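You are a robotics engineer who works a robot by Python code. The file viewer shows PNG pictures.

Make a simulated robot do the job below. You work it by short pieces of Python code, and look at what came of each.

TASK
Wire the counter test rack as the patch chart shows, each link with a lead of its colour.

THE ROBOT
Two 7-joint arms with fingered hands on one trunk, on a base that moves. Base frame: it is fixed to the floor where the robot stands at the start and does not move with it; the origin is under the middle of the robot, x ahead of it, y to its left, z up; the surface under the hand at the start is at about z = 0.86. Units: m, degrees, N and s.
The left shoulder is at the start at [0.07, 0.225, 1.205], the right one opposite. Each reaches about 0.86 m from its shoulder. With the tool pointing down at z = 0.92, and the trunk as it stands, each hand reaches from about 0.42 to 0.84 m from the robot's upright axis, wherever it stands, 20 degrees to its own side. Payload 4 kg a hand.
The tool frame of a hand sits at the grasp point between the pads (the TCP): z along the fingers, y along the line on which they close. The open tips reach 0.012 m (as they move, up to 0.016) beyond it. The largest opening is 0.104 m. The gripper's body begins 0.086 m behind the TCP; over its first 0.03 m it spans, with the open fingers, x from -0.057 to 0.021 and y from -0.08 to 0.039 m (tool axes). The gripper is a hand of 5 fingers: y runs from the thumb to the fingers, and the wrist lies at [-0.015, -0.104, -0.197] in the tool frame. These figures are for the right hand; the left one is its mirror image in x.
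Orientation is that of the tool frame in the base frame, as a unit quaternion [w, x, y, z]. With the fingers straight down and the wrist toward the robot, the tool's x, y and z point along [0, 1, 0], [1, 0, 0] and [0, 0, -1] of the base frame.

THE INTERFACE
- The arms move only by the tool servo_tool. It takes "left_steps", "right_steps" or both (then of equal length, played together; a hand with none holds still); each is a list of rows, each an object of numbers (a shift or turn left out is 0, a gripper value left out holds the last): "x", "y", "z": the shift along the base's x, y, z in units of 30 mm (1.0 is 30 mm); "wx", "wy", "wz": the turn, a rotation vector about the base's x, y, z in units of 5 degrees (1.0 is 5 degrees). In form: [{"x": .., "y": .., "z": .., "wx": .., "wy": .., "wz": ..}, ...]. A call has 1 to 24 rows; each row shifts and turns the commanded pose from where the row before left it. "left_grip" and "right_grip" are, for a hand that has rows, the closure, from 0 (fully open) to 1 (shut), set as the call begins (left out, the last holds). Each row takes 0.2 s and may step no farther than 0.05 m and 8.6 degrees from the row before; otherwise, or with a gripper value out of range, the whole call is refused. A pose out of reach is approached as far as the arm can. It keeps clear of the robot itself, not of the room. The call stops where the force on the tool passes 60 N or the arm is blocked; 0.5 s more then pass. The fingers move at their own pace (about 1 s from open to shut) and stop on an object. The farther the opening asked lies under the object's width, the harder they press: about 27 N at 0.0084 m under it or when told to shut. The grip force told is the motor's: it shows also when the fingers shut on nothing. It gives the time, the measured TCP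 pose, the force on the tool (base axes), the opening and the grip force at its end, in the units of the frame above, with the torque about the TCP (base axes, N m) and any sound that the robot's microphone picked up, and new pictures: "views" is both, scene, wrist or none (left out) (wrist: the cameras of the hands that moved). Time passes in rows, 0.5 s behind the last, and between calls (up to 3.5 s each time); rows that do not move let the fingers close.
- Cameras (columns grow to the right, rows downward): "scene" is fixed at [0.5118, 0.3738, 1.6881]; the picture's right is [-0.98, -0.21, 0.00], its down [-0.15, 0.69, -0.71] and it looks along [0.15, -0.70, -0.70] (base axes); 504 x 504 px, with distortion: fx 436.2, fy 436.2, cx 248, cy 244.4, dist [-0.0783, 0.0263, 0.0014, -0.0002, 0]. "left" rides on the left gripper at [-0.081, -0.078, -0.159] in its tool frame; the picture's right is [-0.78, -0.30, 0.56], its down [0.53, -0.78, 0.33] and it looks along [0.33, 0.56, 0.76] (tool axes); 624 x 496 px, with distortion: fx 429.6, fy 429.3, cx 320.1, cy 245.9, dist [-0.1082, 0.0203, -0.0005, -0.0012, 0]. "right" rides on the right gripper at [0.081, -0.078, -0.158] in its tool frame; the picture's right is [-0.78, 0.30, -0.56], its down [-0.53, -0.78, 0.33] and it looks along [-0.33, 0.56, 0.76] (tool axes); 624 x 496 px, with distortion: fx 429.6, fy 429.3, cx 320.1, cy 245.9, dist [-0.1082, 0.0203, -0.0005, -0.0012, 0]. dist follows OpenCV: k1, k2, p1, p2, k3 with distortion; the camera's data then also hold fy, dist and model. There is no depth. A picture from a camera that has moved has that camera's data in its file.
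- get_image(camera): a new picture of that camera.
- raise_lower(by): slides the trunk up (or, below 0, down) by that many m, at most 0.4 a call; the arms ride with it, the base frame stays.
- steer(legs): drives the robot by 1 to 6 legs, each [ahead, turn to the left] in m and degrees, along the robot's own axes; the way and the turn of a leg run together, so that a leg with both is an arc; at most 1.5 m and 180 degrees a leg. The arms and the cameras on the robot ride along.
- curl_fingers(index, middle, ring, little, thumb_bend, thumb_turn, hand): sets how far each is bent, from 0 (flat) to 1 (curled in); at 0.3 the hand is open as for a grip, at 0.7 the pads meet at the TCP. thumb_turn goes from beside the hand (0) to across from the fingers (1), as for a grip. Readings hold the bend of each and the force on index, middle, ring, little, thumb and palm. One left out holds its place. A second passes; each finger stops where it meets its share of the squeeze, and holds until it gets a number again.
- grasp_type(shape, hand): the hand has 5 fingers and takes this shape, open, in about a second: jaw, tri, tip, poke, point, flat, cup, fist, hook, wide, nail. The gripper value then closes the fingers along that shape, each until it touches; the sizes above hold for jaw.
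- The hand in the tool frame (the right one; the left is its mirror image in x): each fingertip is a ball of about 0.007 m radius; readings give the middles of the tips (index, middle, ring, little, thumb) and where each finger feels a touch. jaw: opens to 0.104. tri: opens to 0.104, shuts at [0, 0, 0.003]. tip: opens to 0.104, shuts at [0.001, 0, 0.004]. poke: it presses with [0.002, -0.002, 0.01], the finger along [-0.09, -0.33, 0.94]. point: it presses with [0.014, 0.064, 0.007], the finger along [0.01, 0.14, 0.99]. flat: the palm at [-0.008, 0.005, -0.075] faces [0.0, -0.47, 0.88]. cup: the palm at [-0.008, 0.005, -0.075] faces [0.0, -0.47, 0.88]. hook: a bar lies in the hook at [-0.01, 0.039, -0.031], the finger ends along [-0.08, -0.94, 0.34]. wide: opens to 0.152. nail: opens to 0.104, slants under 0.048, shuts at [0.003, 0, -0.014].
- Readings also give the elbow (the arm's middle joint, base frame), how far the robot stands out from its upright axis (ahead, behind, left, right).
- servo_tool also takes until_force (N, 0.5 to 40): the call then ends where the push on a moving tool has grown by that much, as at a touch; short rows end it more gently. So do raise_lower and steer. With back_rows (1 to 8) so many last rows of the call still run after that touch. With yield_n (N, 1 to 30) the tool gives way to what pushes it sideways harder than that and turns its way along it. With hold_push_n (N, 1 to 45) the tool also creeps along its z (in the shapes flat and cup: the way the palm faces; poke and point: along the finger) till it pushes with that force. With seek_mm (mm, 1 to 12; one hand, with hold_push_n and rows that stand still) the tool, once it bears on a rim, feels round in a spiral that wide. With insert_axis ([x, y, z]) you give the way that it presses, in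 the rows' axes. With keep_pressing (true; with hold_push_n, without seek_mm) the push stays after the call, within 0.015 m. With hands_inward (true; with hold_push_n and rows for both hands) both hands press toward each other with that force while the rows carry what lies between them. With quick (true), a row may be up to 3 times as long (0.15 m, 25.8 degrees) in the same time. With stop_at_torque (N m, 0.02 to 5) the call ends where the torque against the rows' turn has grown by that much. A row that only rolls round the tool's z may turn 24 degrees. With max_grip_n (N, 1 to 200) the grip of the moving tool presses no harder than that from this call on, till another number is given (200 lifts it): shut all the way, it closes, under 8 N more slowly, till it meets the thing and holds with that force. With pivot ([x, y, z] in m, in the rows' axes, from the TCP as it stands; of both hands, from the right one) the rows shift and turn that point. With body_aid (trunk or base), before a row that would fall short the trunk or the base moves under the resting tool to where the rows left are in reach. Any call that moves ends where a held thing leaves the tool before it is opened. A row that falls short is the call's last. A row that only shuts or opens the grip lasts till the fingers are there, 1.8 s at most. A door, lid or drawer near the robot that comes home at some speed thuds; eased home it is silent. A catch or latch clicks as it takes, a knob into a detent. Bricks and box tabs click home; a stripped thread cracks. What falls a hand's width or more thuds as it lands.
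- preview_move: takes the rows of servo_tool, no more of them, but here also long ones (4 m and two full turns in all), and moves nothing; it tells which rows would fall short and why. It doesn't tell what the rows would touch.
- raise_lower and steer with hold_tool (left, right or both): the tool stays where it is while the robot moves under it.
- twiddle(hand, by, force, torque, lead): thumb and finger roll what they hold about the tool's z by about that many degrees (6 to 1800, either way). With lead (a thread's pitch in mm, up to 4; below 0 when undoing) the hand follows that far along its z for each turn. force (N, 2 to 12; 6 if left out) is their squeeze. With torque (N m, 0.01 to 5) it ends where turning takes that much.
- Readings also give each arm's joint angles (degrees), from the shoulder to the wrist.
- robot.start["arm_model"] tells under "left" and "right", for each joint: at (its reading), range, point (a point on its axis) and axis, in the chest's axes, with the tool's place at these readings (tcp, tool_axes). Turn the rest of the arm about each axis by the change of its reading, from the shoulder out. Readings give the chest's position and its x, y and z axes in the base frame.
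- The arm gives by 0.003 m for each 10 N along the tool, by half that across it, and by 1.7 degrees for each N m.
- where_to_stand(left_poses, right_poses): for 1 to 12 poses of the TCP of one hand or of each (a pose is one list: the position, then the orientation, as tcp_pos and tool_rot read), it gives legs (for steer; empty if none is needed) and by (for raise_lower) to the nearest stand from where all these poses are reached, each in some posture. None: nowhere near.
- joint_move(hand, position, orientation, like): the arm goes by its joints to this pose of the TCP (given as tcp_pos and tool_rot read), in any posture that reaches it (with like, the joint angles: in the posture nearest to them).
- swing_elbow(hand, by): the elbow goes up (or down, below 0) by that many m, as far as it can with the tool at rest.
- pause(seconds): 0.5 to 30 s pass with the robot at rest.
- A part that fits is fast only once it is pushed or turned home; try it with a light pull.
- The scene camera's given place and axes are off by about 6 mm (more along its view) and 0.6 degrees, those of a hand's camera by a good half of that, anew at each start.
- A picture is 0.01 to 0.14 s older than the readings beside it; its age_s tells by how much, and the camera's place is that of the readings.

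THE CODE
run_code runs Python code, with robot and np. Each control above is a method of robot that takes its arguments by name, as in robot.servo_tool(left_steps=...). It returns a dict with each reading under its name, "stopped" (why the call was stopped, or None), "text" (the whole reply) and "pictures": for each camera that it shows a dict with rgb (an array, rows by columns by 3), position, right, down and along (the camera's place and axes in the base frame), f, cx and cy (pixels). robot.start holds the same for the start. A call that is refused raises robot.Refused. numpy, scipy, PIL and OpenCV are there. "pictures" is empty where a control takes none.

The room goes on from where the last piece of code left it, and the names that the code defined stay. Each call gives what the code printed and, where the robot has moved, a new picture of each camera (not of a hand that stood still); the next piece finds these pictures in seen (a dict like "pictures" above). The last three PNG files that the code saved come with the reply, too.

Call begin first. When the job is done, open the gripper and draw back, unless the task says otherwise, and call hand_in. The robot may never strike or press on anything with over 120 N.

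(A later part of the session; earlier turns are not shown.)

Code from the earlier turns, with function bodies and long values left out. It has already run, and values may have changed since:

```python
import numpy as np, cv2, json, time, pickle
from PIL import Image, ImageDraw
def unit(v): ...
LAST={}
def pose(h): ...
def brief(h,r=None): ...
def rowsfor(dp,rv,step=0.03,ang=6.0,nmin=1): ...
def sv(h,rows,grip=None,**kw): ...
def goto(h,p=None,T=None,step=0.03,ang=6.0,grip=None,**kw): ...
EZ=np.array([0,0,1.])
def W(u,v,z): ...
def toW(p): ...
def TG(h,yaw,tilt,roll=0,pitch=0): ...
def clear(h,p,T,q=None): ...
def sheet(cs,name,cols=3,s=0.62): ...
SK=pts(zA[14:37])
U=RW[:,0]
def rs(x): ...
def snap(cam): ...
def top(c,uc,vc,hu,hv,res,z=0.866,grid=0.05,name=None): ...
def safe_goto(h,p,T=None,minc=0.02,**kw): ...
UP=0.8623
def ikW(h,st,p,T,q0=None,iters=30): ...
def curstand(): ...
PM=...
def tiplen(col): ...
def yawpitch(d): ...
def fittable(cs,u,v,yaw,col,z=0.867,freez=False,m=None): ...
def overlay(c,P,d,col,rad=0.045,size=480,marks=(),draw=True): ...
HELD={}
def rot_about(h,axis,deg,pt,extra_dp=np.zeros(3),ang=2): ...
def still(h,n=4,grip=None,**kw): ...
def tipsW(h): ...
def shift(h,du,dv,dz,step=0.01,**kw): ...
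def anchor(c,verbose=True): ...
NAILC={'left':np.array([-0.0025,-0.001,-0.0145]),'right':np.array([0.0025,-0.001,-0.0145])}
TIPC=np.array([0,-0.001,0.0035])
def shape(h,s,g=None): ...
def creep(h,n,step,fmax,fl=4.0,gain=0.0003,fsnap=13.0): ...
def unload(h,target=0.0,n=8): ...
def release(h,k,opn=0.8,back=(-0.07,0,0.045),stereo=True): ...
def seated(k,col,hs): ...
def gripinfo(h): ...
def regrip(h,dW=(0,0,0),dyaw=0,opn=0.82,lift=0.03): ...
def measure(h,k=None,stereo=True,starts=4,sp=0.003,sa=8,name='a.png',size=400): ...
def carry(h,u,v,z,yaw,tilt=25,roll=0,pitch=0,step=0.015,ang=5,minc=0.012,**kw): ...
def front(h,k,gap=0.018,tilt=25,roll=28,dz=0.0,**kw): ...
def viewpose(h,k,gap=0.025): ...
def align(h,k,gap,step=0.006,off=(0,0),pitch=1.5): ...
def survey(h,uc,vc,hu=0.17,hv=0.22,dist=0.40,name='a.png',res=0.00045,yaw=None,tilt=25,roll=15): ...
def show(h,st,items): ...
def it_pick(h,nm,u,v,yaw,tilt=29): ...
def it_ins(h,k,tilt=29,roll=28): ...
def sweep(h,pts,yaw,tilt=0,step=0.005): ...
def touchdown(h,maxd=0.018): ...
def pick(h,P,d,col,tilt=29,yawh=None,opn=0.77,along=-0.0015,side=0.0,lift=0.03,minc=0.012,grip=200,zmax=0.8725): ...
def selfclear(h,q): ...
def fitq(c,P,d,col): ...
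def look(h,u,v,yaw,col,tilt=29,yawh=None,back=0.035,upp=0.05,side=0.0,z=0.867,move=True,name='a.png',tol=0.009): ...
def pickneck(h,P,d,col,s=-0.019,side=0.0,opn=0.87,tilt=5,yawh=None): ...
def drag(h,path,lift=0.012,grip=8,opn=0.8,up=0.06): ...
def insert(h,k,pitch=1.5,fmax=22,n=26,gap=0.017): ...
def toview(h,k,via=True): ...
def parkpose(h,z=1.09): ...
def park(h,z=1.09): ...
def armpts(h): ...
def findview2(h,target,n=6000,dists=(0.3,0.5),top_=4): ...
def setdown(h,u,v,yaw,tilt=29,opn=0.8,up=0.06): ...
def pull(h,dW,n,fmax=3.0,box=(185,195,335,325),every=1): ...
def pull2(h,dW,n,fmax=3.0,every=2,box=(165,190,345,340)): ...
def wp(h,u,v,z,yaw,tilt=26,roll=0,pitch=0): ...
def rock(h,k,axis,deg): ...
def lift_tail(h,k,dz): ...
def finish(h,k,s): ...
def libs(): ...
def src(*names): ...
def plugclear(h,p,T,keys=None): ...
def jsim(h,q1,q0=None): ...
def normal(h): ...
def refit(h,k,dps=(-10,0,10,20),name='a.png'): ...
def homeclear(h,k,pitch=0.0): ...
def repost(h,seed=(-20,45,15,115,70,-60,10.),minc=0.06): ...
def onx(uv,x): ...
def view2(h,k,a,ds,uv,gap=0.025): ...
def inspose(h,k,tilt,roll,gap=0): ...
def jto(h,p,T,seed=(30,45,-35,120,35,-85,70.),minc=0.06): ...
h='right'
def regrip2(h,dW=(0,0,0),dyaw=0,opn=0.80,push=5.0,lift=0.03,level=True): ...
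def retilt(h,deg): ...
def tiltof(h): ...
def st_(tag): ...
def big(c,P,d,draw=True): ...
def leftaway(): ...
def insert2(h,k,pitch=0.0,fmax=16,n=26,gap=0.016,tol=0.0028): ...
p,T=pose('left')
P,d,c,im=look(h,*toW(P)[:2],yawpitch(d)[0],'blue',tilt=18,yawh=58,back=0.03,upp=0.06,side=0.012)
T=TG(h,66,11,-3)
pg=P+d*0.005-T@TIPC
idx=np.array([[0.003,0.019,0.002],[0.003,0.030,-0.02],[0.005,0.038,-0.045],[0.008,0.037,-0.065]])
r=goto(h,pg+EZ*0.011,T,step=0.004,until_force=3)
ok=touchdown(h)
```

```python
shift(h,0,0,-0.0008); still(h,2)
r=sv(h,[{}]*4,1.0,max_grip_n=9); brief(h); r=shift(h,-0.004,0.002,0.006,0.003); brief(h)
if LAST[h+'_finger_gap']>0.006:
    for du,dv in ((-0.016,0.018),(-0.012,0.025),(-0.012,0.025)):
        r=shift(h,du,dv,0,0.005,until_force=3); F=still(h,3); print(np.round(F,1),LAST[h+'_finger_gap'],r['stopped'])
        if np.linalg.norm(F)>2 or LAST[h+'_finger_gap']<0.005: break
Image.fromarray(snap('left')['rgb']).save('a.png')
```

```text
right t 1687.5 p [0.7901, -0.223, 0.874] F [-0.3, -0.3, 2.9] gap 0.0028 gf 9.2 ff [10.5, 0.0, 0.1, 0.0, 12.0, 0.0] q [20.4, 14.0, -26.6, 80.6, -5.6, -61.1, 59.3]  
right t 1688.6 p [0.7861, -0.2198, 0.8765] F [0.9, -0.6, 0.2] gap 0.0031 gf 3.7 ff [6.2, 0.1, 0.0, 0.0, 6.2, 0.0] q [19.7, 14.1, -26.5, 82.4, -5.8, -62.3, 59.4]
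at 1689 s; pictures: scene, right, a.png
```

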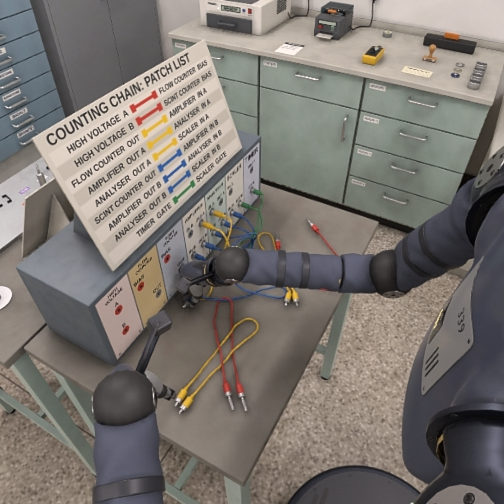

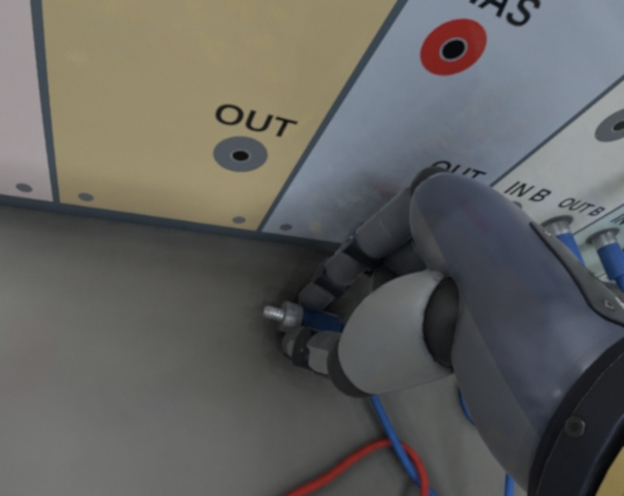

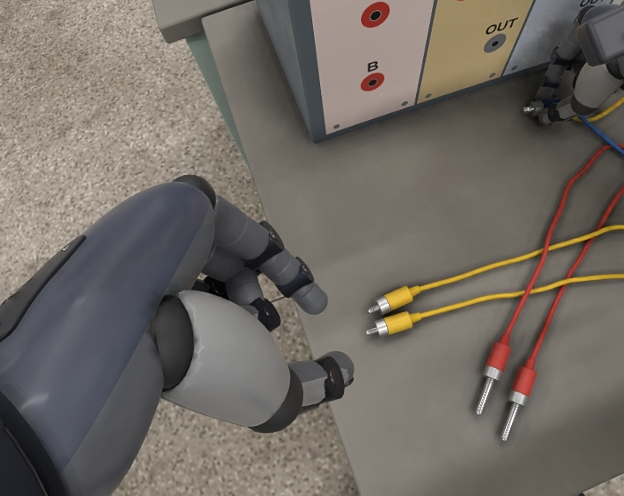

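```python
shift(h,0,0,-0.001)
for du,dv in ((-0.014,0.012),(-0.012,0.018),(-0.010,0.02),(-0.008,0.02)):
    r=shift(h,du,dv,0,0.004); F=still(h,3); print(np.round(F,1),LAST[h+'_finger_gap'],LAST[h+'_finger forces'][0],r['stopped'])
    if np.linalg.norm(F)>2.5 or LAST[h+'_finger forces'][0]<1: break
Image.fromarray(snap('left')['rgb']).save('a.png')
```

```text
[ 0.  -0.2 -0.2] 0.0012 5.6 None
[ 0.  -0.3 -0.3] 0.0017 6.2 None
[ 0.   0.2 -0. ] 0.0017 6.2 None
[-0.  -0.3 -0.4] 0.0017 6.2 None
at 1698 s; pictures: scene, right, a.png
```

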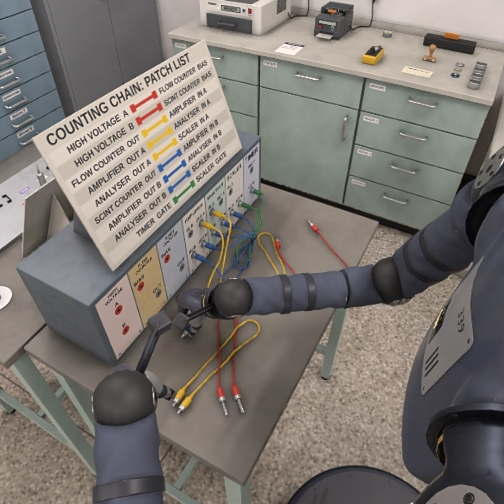

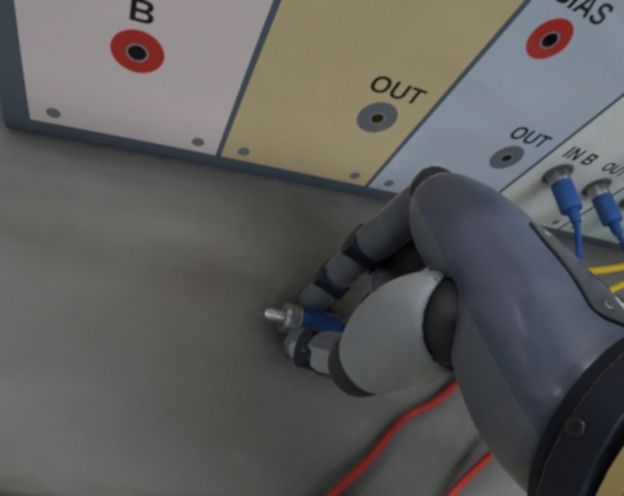

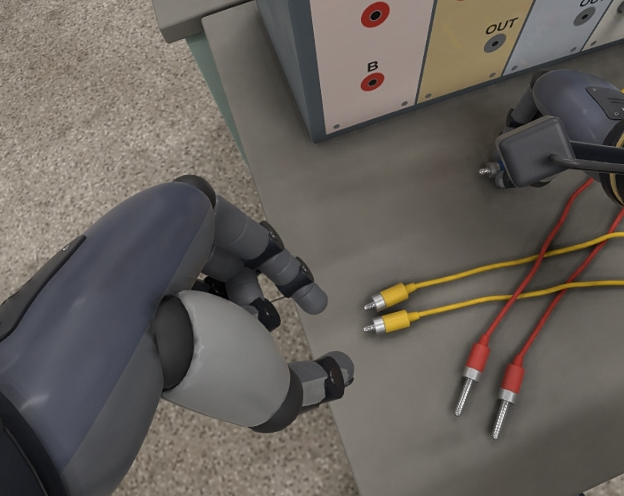

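```python
r=sv(h,rowsfor(-EZ*0.008,np.zeros(3),0.002),until_force=2.0); sv(h,[{}],0.78); shift(h,0,0,0.05); 
safe_goto(h,W(0.71,0.0,0.96),TG(h,70,22,5)); shape(h,'nail',0.77)
c=snap('left'); top(c,0.74,0.10,0.13,0.17,0.00035,name='a.png')
c=snap(h); top(c,0.74,0.08,0.11,0.15,0.00035,name='b.png')
```

```text
at 1708 s; pictures: scene, right, a.png, b.png
```

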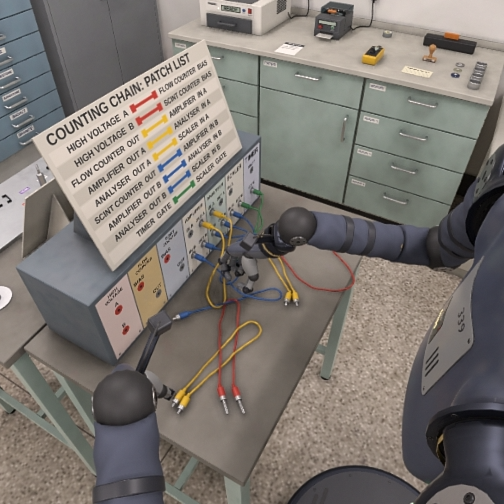

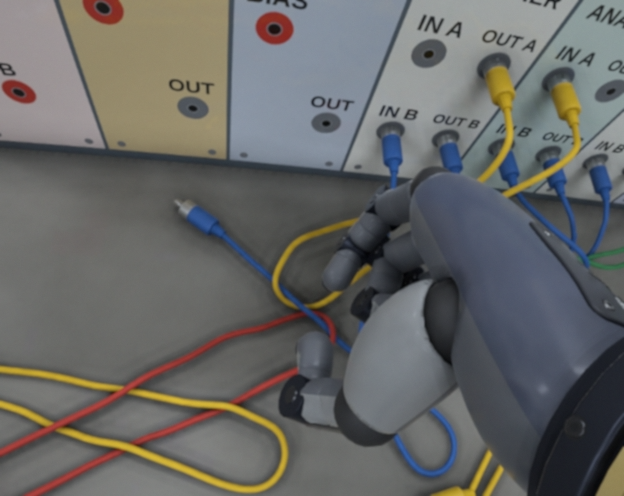

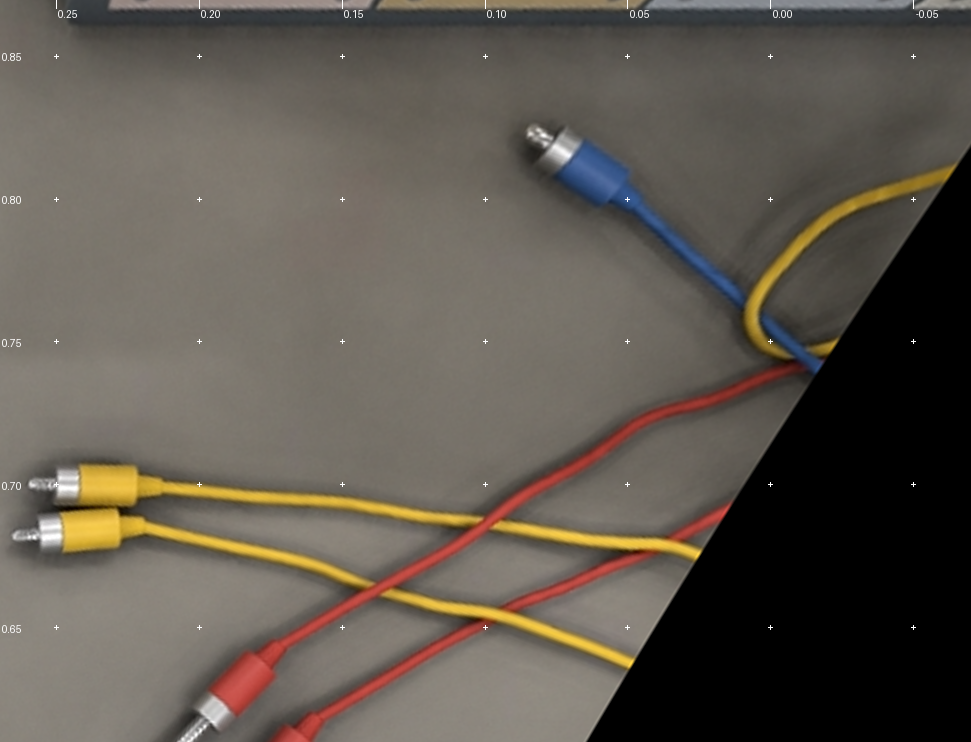

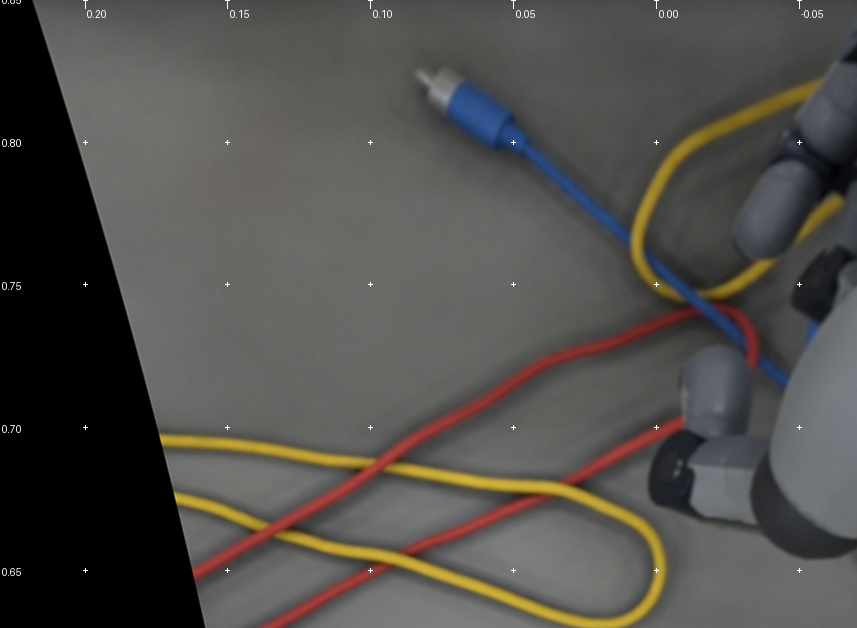

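```python
P,d,c,im=look(h,0.81,0.063,57,'blue',tilt=30,name=None); brief(h)
ok=pick(h,P,d,'blue',tilt=30,along=-0.003,opn=0.79); print(ok)
```

```text
plug [0.8078 0.0623 0.867 ] 55.6 cover 0.92 selfclear 0.106
right t 1709.3 p [0.7702, -0.202, 0.9029] F [-0.5, 1.3, -0.9] gap 0.0237 gf 0.0 ff [0.0, 0.1, 0.0, 0.0, 0.0, 0.0] q [11.0, 16.1, -22.0, 93.5, -2.6, -56.3, 74.1]  
touch True tips z [0.8686 0.869 ] ff [0.1, 0.0, 0.1, 0.0, 0.2, 0.0] Fz 0.78
right t 1719.2 p [0.7911, -0.179, 0.8838] F [0.2, -0.3, 0.2] gap 0.0066 gf 12.3 ff [11.3, 0.0, 0.0, 0.0, 11.5, 0.0] q [14.4, 13.5, -25.9, 86.6, -6.0, -54.3, 79.5]  
contacts below tip centres mm [-1.4  0.3] gap 0.0066 N 11.3
fit [184, 184] moved [-0.3 -5.3 -0.2] yaw/pitch [59.4  6.8] loc [  1.1   1.8 -14.1]
True
at 1719 s; pictures: scene, right, a.png
```

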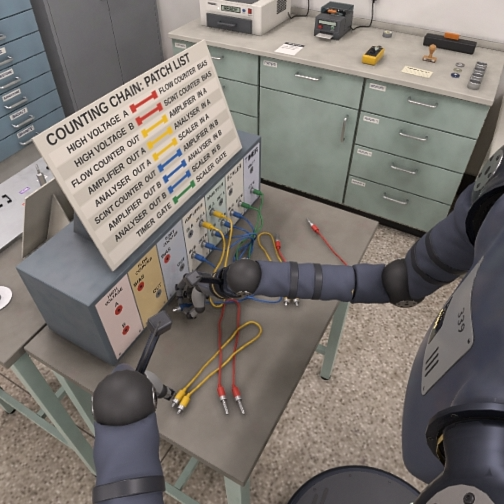

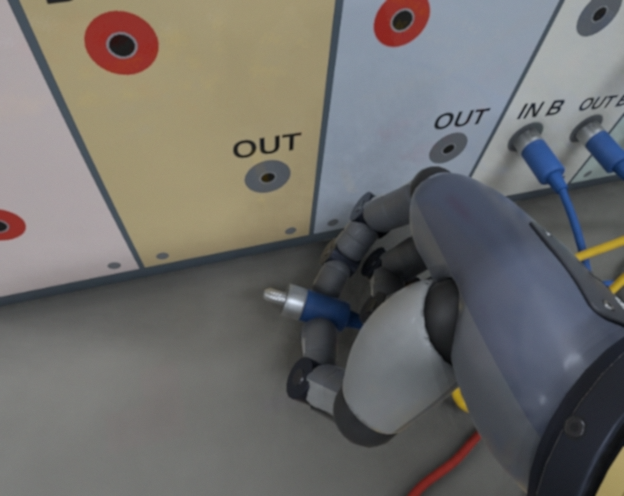

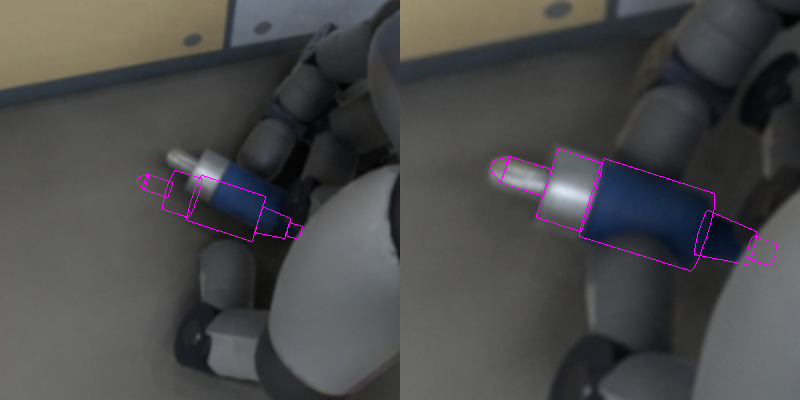

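```python
k='SOUT'
HELD[h]['d']=TG(h,0,30).T@U; HELD[h]['P']=NAILC[h]+[0,0,0.001]
carry(h,0.79,0.04,0.92,35,30,3); carry(h,0.79,-0.015,0.927,0,30,6); brief(h)
front(h,k,tilt=30,roll=6,gap=0.02,step=0.008)
toview('left',k); ims=measure(h,k,name=None); ims=refit(h,k); print(homeclear(h,k,0))
```

```text
right t 1723.2 p [0.7534, -0.2501, 0.9141] F [0.7, 0.4, 0.3] gap 0.0066 gf 12.3 ff [11.4, 0.1, 0.0, 0.1, 11.5, 0.1] q [22.1, 11.7, -32.3, 85.5, -20.0, -94.1, 130.8]  
clear when home [0.0578 0.0254 0.0304] q [25.5, 10.7, -31.5, 79.3, -19.8, -90.9, 130.3] F [-0.2564 -0.1851 -0.6   ] gap 0.0066
view [0.7325 0.13   0.9721] hands apart 0.059
right anch 7 med 0.07 shift [-0.2 -1.4  0.8]
left anch 11 med 0.05 shift [-0.3  0.   0.9]
fit [369, 304] moved [-0.2  0.4  1.4] yaw/pitch [ 5.3 14. ] loc [  3.   -1.5 -14.8] TIP-socket [-20.1   2.3   6.6]
 try -10 377 [ 5.3 14. ] [-20.2   2.3   6.6]
 try 0 377 [ 5.6 15. ] [-20.2   2.3   6.5]
 try 10 376 [ 5.8 15.8] [-20.2   2.4   6.8]
 try 20 376 [ 6.2 16.8] [-20.2   2.8   7.7]
best [ 5.3 14. ] loc [  3.   -1.5 -14.8] TIP-socket [-20.2   2.3   6.6]
(array([ 0.0643,  0.0116, -0.0179]), (0.0009, 'AINB'))
at 1728 s; pictures: scene, right, left, a.png
```

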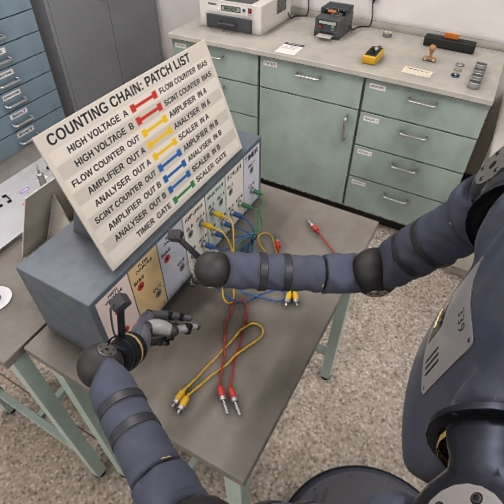

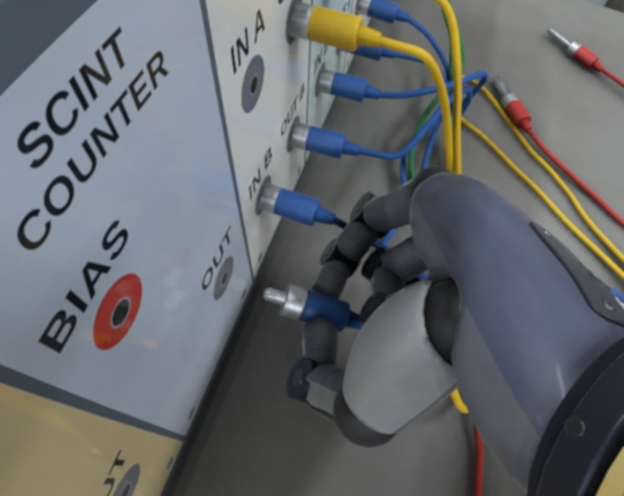

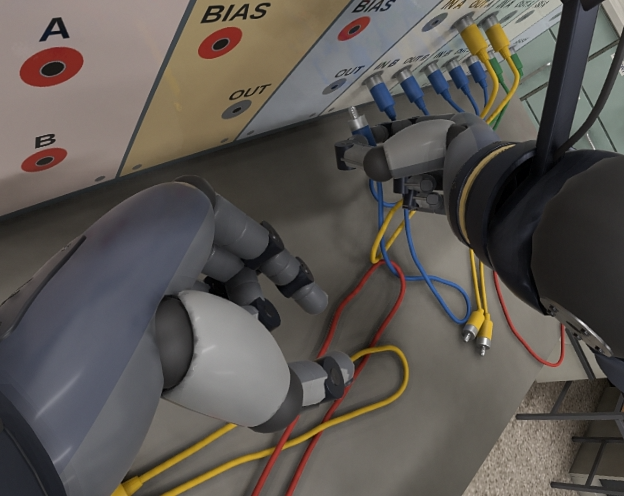

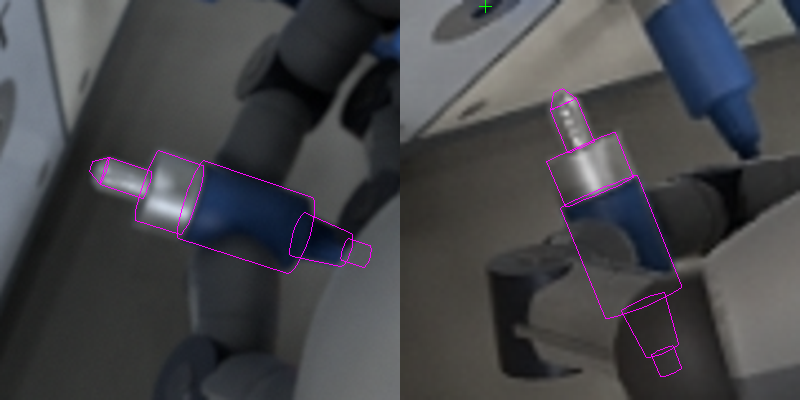

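```python
open('lib27.py','a').write('''
def okpitch(h,k,room=0.006):
    for pt in np.arange(0,25,0.5):
        if homeclear(h,k,pt)[0][1:].min()>=room: return float(pt)
def insert3(h,k,pitch=None,fmax=16,n=26,gap=0.016,tol=0.0028):
    if pitch is None: pitch=okpitch(h,k)
    print('pitch',pitch)
    align(h,k,gap,pitch=pitch); ims=measure(h,k,name='b.png',starts=3)
    H=HELD[h]; e=toW(H['Pw']+H['dw']*tiplen(H['col'])-SK[k]); yp=yawpitch(H['dw'])
    if np.hypot(e[1],e[2])>tol or abs(yp[0])>4 or abs(yp[1]-pitch)>4: print('still off'); return False
    pitch=okpitch(h,k,0.005); align(h,k,0.002,pitch=pitch)
    if pitch>2:
        creep(h,9,0.001,3.0)
        if toW(LAST[h+'_mean force'])[0]>-2.5: print('no contact'); return False
        dz=(tiplen(H['col'])-0.001)*np.sin(np.radians(pitch))
        for i in range(3): lift_tail(h,k,dz/3)
    return creep(h,n,0.001,fmax)
''')
exec(open('lib27.py').read())
s=insert3(h,k); print(s)
if s: s=finish(h,k,s)
```

```text
pitch 8.0
clear when home [0.0575 0.0146 0.0057]
right anch 6 med 0.04 shift [-0.   0.5 -0. ]
left anch 11 med 0.06 shift [-0.3  0.1  0.8]
fit [335, 335] moved [-0.   0.1  1.1] yaw/pitch [-0.7  4.9] loc [  3.4  -1.7 -15.8] TIP-socket [-15.9   0.2   0.9]
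clear when home [0.0584 0.0149 0.0052]
1.0:[-0.2 0.5 -0.0|11] 2.0:[0.1 0.0 -0.3|11] 3.0:[-0.8 -0.3 -0.3|12] 4.0:[-1.7 0.3 -0.3|11] 5.0:[-1.9 0.1 -0.2|13] 6.0:[-1.3 0.6 0.2|12] 7.0:[-2.9 0.0 -0.4|24] 8.0:[-3.4 -0.5 -1.0|25] travel [ 7.1 -2.  -1.3]
tail 0.0007061318615506047 [-3.3 -1.  -1.3] 
tail 0.0007061318615506047 [-3.3 -0.8 -0.8] 
tail 0.0007061318615506047 [-2.9 -1.1 -1.8] 
1.0:[-4.9 -1.0 -2.1|26] 2.0:[-5.8 -0.8 -1.5|26] 3.0:[-7.4 -1.2 -0.9|27] 4.0:[-8.5 -0.2 -0.7|28] 5.0:[-10.6 -0.6 -0.6|29] 6.0:[-10.7 -0.3 -0.6|29] 7.0:[-13.1 0.0 -0.1|29] 8.0:[-15.1 -0.4 -0.1|29] 9.0:[-16.4 0.4 -0.1|29] travel [ 4.3 -0.7 -0.7]
False
at 1751 s; pictures: scene, right, b.png
```

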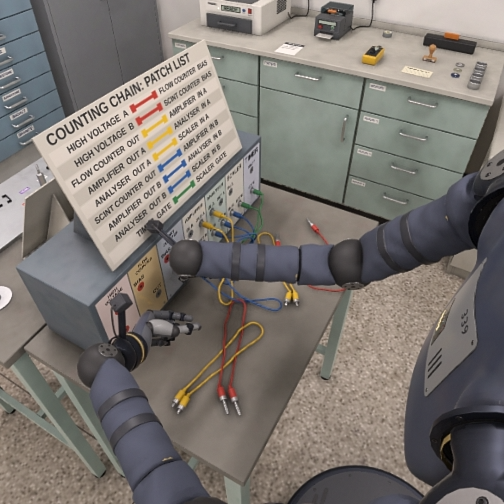

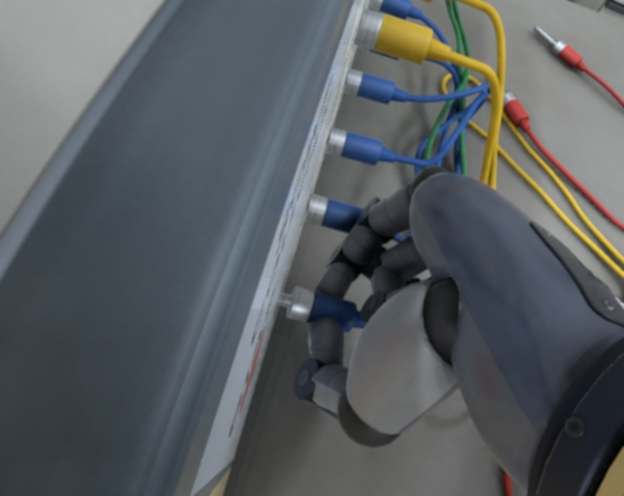

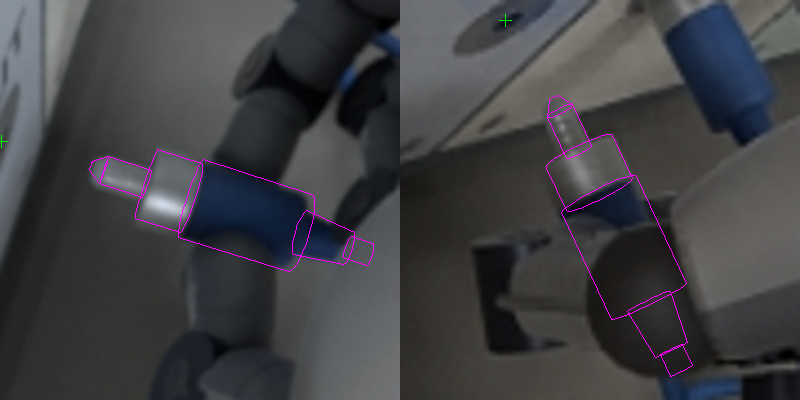

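```python
ims=measure(h,k,name='b.png')
s=False
for i in range(3):
    s=lift_tail(h,k,0.001)
    if s: break
print(s)
if s: s=finish(h,k,s)
```

```text
right no anchors
left anch 9 med 0.05 shift [ 0.7 -0.2  0.1]
fit [255, 185] moved [-3.3 -1.6 -2.4] yaw/pitch [0.3 2.6] loc [ -0.4   0.4 -15.1] TIP-socket [ 5.6 -2.1 -2.7]
tail 0.001 [-16.3   0.4  -0.7] 
tail 0.001 [-14.7  -0.8  -1.3] 
tail 0.001 [-10.2  -0.8  -2. ] SNAP
True
1.0:[-11.0 0.4 -1.7|24] 2.0:[-13.3 0.3 -1.4|24] travel [ 0.4  0.  -0.1]
force now [-0.3  0.5 -0.5]
force now [ 3.1  0.6 -0.3]
force now [ 0.3  0.3 -0.4]
right anch 7 med 0.05 shift [ 0.3 -0.8  0.3]
left anch 10 med 0.07 shift [-0.6  0.3 -0.6]
SOUT body centre - socket [-18.5  -0.2  -2. ] [-1.4  0.6] [297, 297, 295]
at 1767 s; pictures: scene, right, b.png, a.png
```

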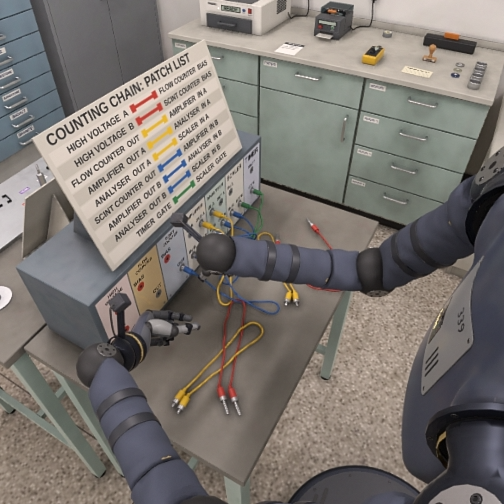

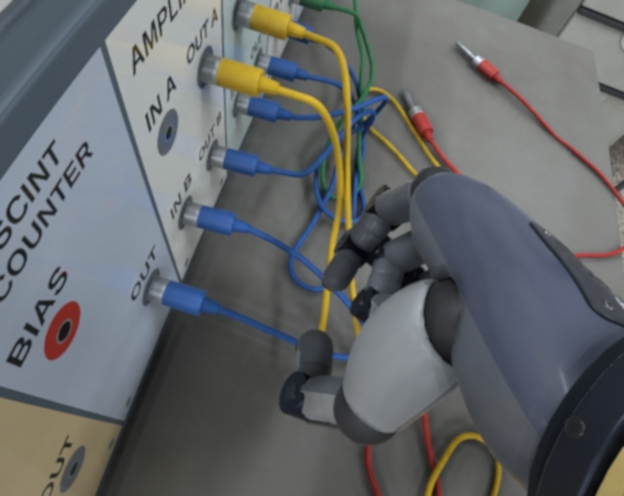

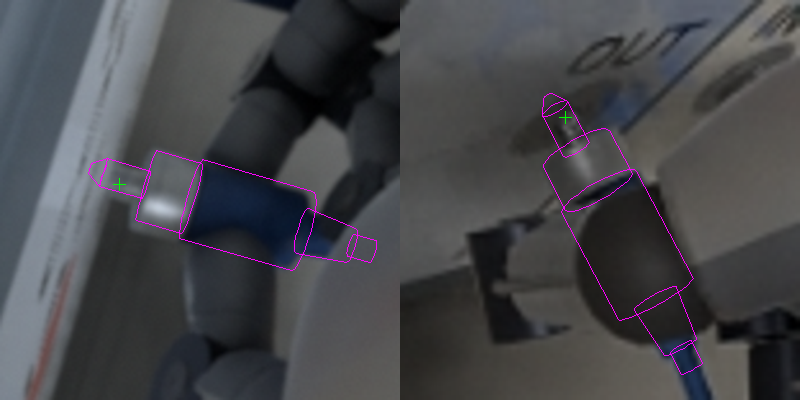

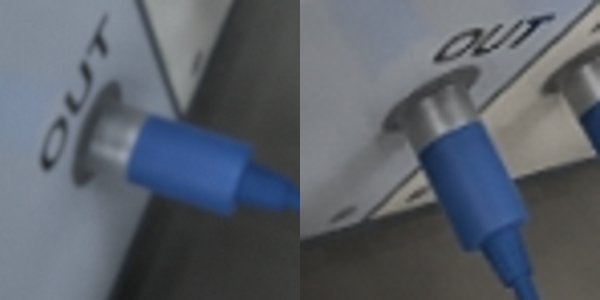

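```python
p,T=pose(h); safe_goto(h,p+W(-0.07,-0.03,0.03),T)
c=survey('left',0.68,0.13,hu=0.14,hv=0.19,dist=0.32,res=0.00035); brief('left'); cL=c
```

```text
cam [0.6158 0.2201 1.1676]
left t 1770.4 p [0.683, 0.027, 0.9736] F [0.0, 0.2, 0.7] gap 0.0179 gf 0.0 ff [0.0, 0.0, 0.0, 0.0, 0.0, 0.0] q [32.0, 32.2, -55.6, 112.2, 36.2, -71.7, 68.5]
at 1770 s; pictures: scene, right, left, a.png
```

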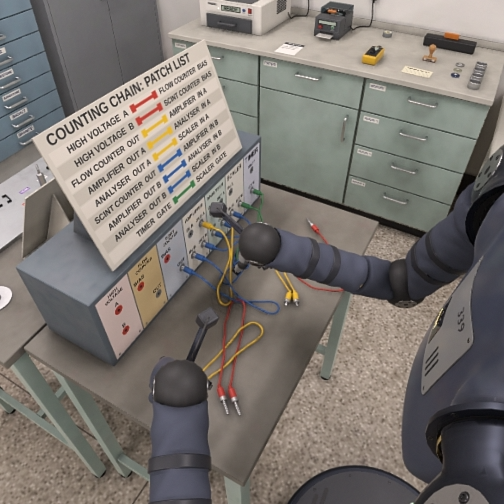

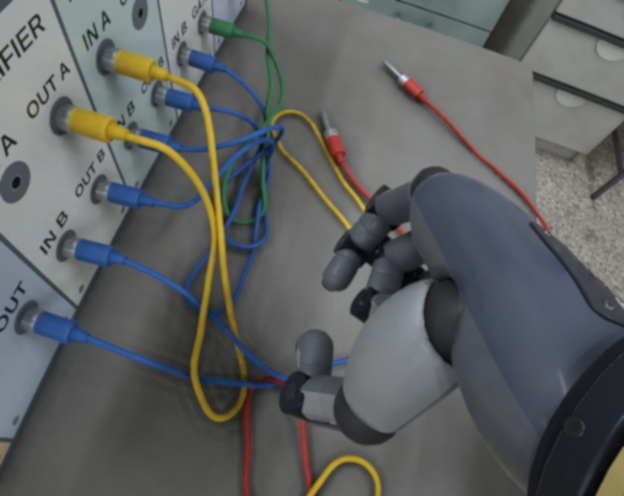

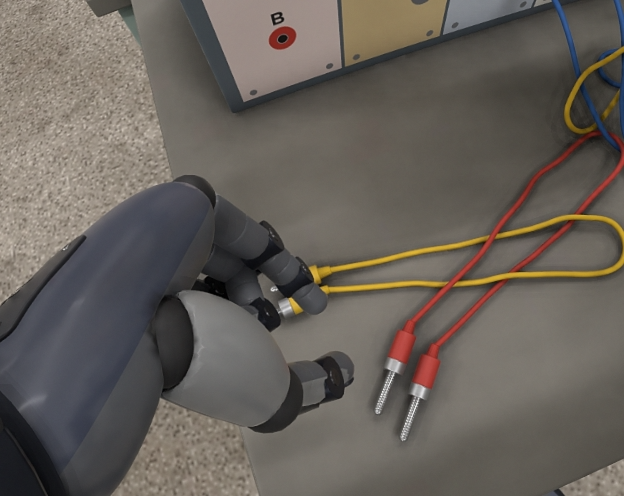

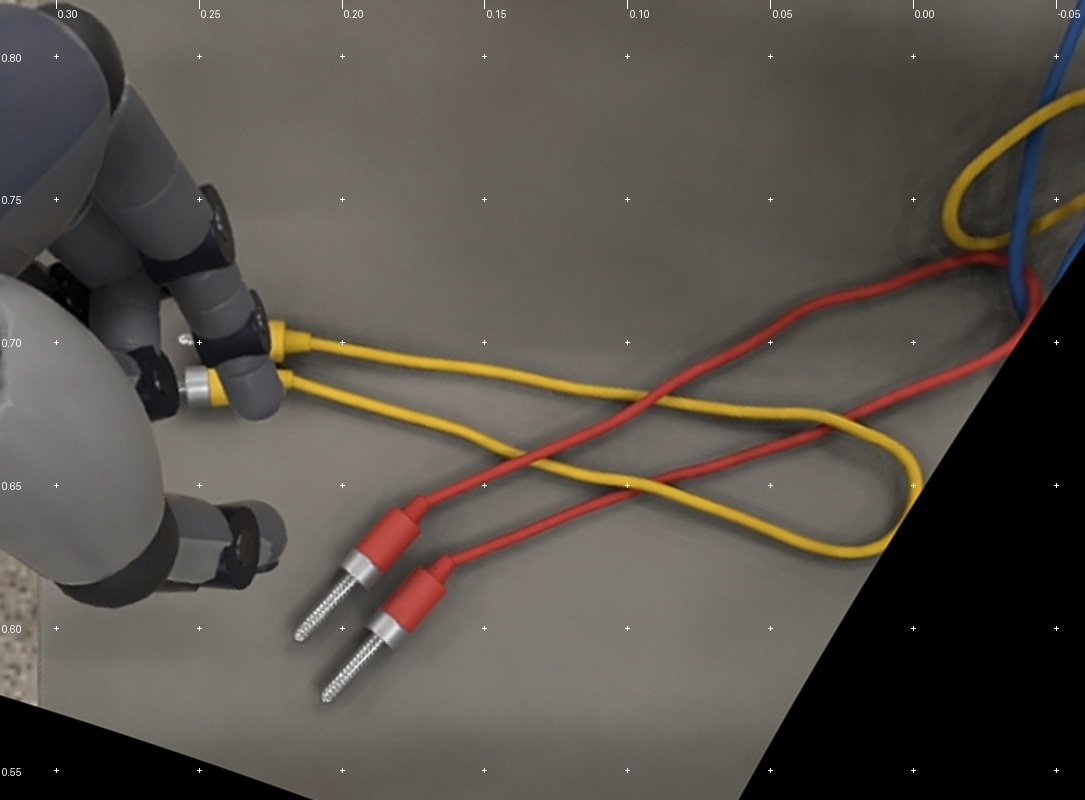

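```python
P1,d1=fittable([cL],0.633,0.184,138,'red'); P2,d2=fittable([cL],0.612,0.175,138,'red'); print(toW(P1),yawpitch(d1),toW(P2),yawpitch(d2))
p,T=pose('left'); safe_goto('left',W(0.66,0.42,1.04),TG('left',-90,35,15)); brief('left')
shape(h,'tip',0.87)
safe_goto(h,W(0.68,0.03,0.97),TG(h,70,15,3)); safe_goto(h,W(0.66,0.13,0.95),TG(h,130,8,0))
P,d,c,im=look(h,*toW(P1)[:2],yawpitch(d1)[0],'red',tilt=8,yawh=132,back=0.04,name=None); brief(h)
ok,im2=pickneck(h,P,d,'red',s=-0.016,opn=0.87,tilt=8,yawh=132,side=-0.001); print(ok,LAST[h+'_mean force'])
sheet([im,im2],'a.png',2,1)
```

```text
[0.6309 0.1842 0.867 ] (135.70266456216655, 0.0) [0.6102 0.1752 0.867 ] (136.5099257572811, 0.0)
left t 1772.4 p [0.7559, 0.2027, 1.0392] F [0.1, 0.3, 0.1] gap 0.0179 gf 0.0 ff [0.1, 0.0, 0.0, 0.0, 0.0, 0.0] q [27.0, 62.7, -38.4, 110.7, 76.5, -54.4, 44.5]  
plug [0.6306 0.1848 0.867 ] 135.3 cover 0.92 selfclear 0.106
right t 1782.0 p [0.6748, -0.0488, 0.9219] F [0.4, -0.3, 0.5] gap 0.0142 gf 0.1 ff [0.0, 0.1, 0.0, 0.0, 0.0, 0.0] q [28.2, 32.9, -56.0, 105.3, 37.6, -56.6, 19.7]  
gap 0.0142
True tips z [0.8678 0.8695] [2.2, 0.0, 0.0, 0.1, 0.0, 0.0] [[0.0004, 0.0148, 0.0123], None, None, None, None]
True [-0.18, 0.2, 1.86]
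at 1788 s; pictures: scene, right, left, a.png
```

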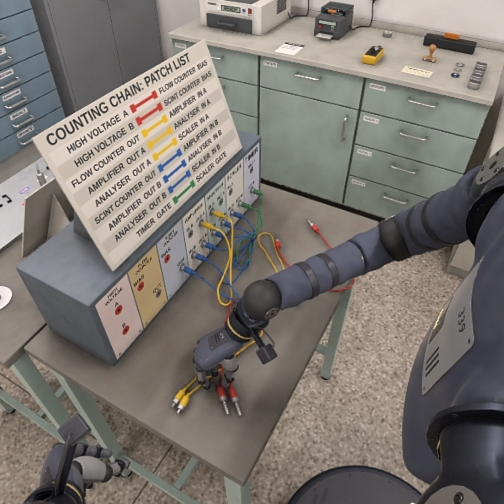

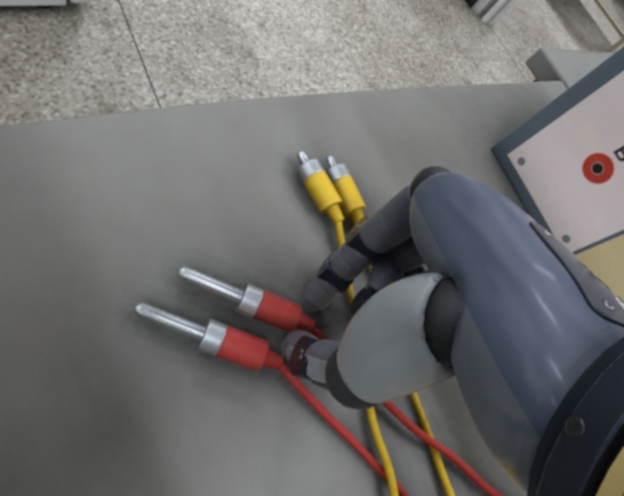

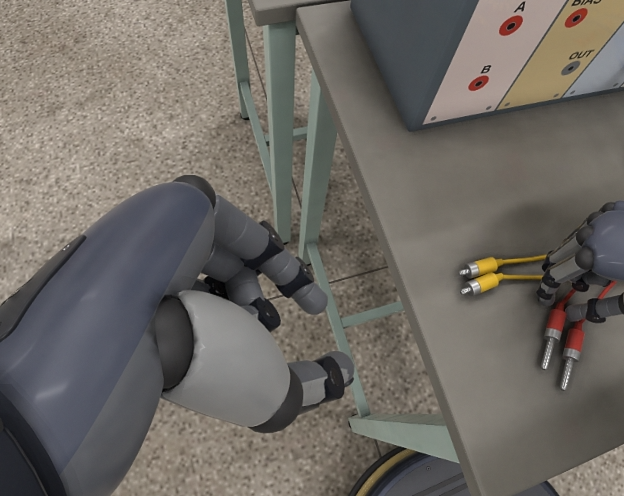

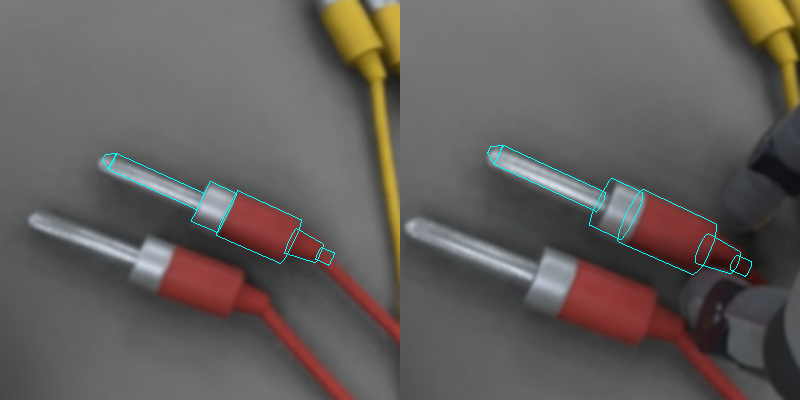

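```python
open('lib27.py','a').write('''
def leveltips(h):
    p,T=pose(h); tp=p+np.array(LAST[h+'_fingertips'])[[0,4]]@T.T; e=tp[0]-tp[1]
    ax=unit(np.cross(e,EZ)); a=-np.degrees(np.arcsin(e[2]/np.linalg.norm(e)))
    rot_about(h,ax,a*0.9,tp[np.argmin(tp[:,2])]); F=still(h,3); print('level by',round(a,1),np.round(tipsW(h)[:,2],4),np.round(F,1),LAST[h+'_finger forces'])
''')
exec(open('lib27.py').read())
leveltips(h)
r=sv(h,[{}]*4,1.0,max_grip_n=16); brief(h); r=shift(h,0,0,0.02,0.004); sv(h,[{}]); brief(h); print(LAST[h+'_touch'],LAST[h+'_fingertips'][0],LAST[h+'_fingertips'][4])
c=snap('left'); Image.fromarray(overlay(c,P,d,'red',0.06,500,draw=False)).save('a.png')
```

```text
level by 3.6 [0.8696 0.8698] [-0.8 -0.1  3.8] [0.1, 0.1, 0.0, 0.0, 3.6, 0.0]
right t 1791.4 p [0.6665, -0.0276, 0.8723] F [-0.1, -0.8, 3.0] gap 0.0007 gf 16.3 ff [13.1, 0.0, 0.0, 0.0, 13.7, 0.0] q [23.0, 29.7, -57.8, 100.3, 30.4, -48.8, 19.9]  
right t 1793.3 p [0.6665, -0.0265, 0.8916] F [0.1, -0.8, -0.6] gap 0.0012 gf 5.3 ff [4.7, 0.1, 0.0, 0.1, 4.6, 0.1] q [23.9, 30.4, -57.2, 103.3, 31.1, -51.7, 20.7]  
[[0.0016, 0.0037, 0.006], None, None, None, [0.0002, -0.0018, 0.0059]] [0.0016, 0.0077, 0.0042] [0.0003, -0.0079, 0.0025]
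at 1793 s; pictures: scene, right, a.png
```

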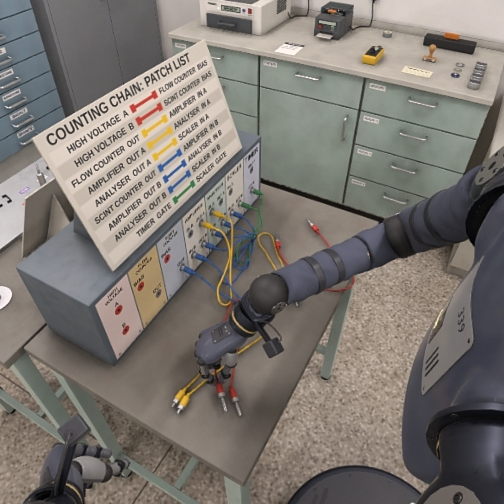

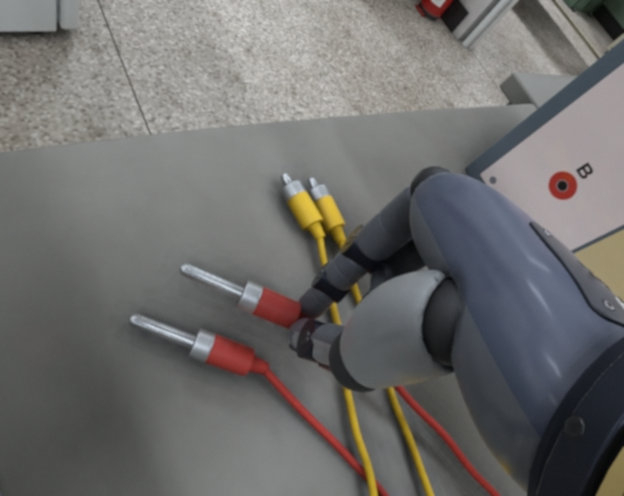

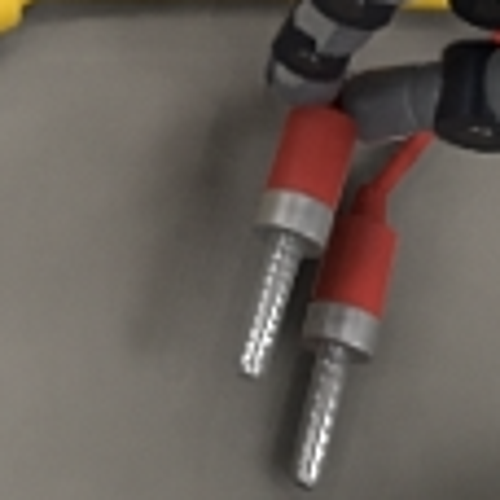

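```python
okk=True
for (u,v,z,y) in [(0.65,0.172,0.902,128),(0.69,0.176,0.902,112),(0.735,0.178,0.898,96),(0.778,0.174,0.885,82)]:
    r=safe_goto(h,W(u,v,z),TG(h,y,8,-2),step=0.008,ang=4,minc=0.012); print(LAST[h+'_finger_gap'],LAST[h+'_finger forces'][0])
    if r['stopped'] or LAST[h+'_finger forces'][0]<1: okk=False; break
if okk:
    r=sv(h,rowsfor(-EZ*0.02,np.zeros(3),0.002),until_force=2.0); sv(h,[{}],0.8); shift(h,0,0,0.05)
    safe_goto(h,W(0.73,0.09,0.96),TG(h,85,20,3)); shape(h,'nail',0.77)
c=snap(h); top(c,0.71,0.17,0.14,0.14,0.00035,name='a.png')
```

```text
0.0012 4.6
0.0013 4.6
0.0013 4.6
0.0013 4.6
at 1808 s; pictures: scene, right, a.png
```

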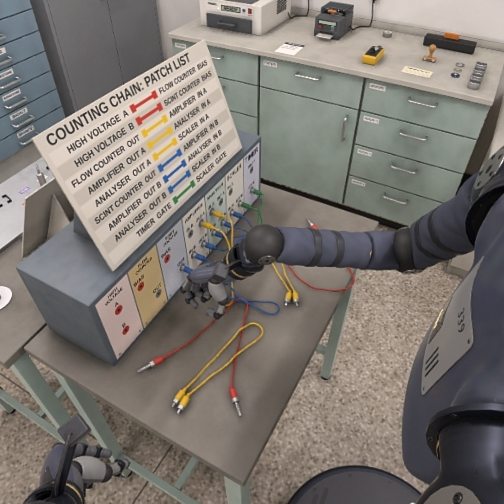

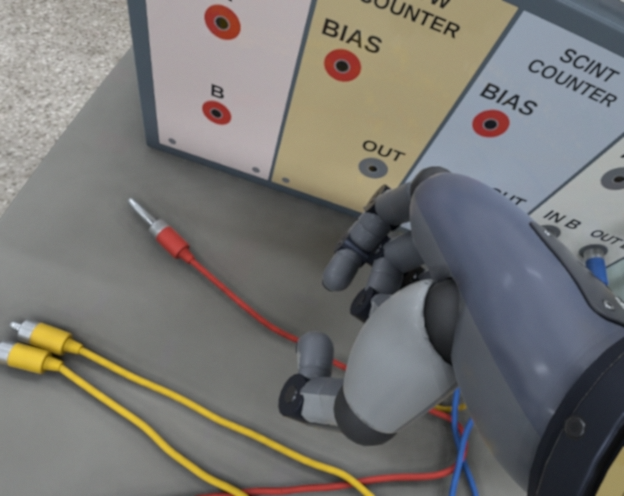

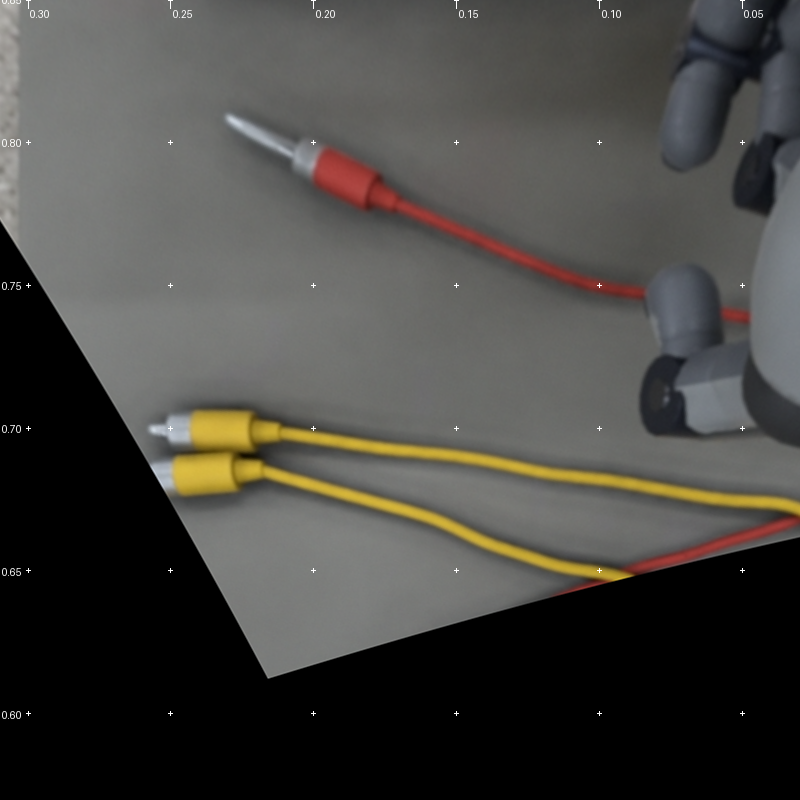

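```python
st=curstand(); k='HVB'
for tl,rl in ((31,6),(20,6),(31,25),(20,25)): print(tl,rl,round(ikW('right',st,*inspose('right',k,tl,rl))[0]),round(ikW('right',st,*inspose('right',k,tl,rl,0.05))[0]),np.round(clear('right',*inspose('right',k,tl,rl)),3))
print(ikW('left',st,*viewpose('left',k)),PM['r'],tiplen('red'))
P,d,c,im=look(h,0.787,0.189,63,'red',tilt=30,name=None); brief(h)
ok=pick(h,P,d,'red',tilt=30,along=-0.002,opn=0.78); print(ok)
```

```text
31 6 10 14 [0.058 0.026 0.087]
20 6 6 14 [0.063 0.017 0.073]
31 25 18 20 [0.052 0.026 0.044]
20 25 19 21 [0.056 0.017 0.019]
(40.31939236801075, array([ 43.8674,  29.2334, -46.3776,  52.7829, 108.5983, -74.6806,   0.0509])) {'L': 0.02, 'rb': 0.007, 'lc': 0.008, 'rc': 0.0062, 'lp': 0.029, 'rp': 0.0025} 0.047
plug [0.7865 0.1878 0.867 ] 63.2 cover 0.93 selfclear 0.106
right t 1810.0 p [0.7875, -0.0774, 0.9039] F [-0.1, 0.1, -0.5] gap 0.0249 gf 0.1 ff [0.0, 0.2, 0.1, 0.0, 0.1, 0.0] q [16.4, 10.4, -37.4, 90.4, -9.6, -59.2, 83.5]  
touch True tips z [0.8659 0.8696] ff [1.9, 0.1, 0.0, 0.0, 0.0, 0.0] Fz 2.99
right t 1820.9 p [0.8104, -0.0539, 0.8836] F [-1.0, -1.0, 1.5] gap 0.0072 gf 12.5 ff [10.2, 0.1, 0.0, 0.0, 10.3, 0.0] q [21.0, 7.5, -41.5, 81.5, -9.9, -56.8, 87.8]  
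contacts below tip centres mm [ 0.1 -0.1] gap 0.0072 N 10.2
fit [278, 258] moved [ 0.4  0.6 -0.2] yaw/pitch [70.3  6.2] loc [  4.8  -0.9 -12. ]
True
at 1821 s; pictures: scene, right, a.png
```

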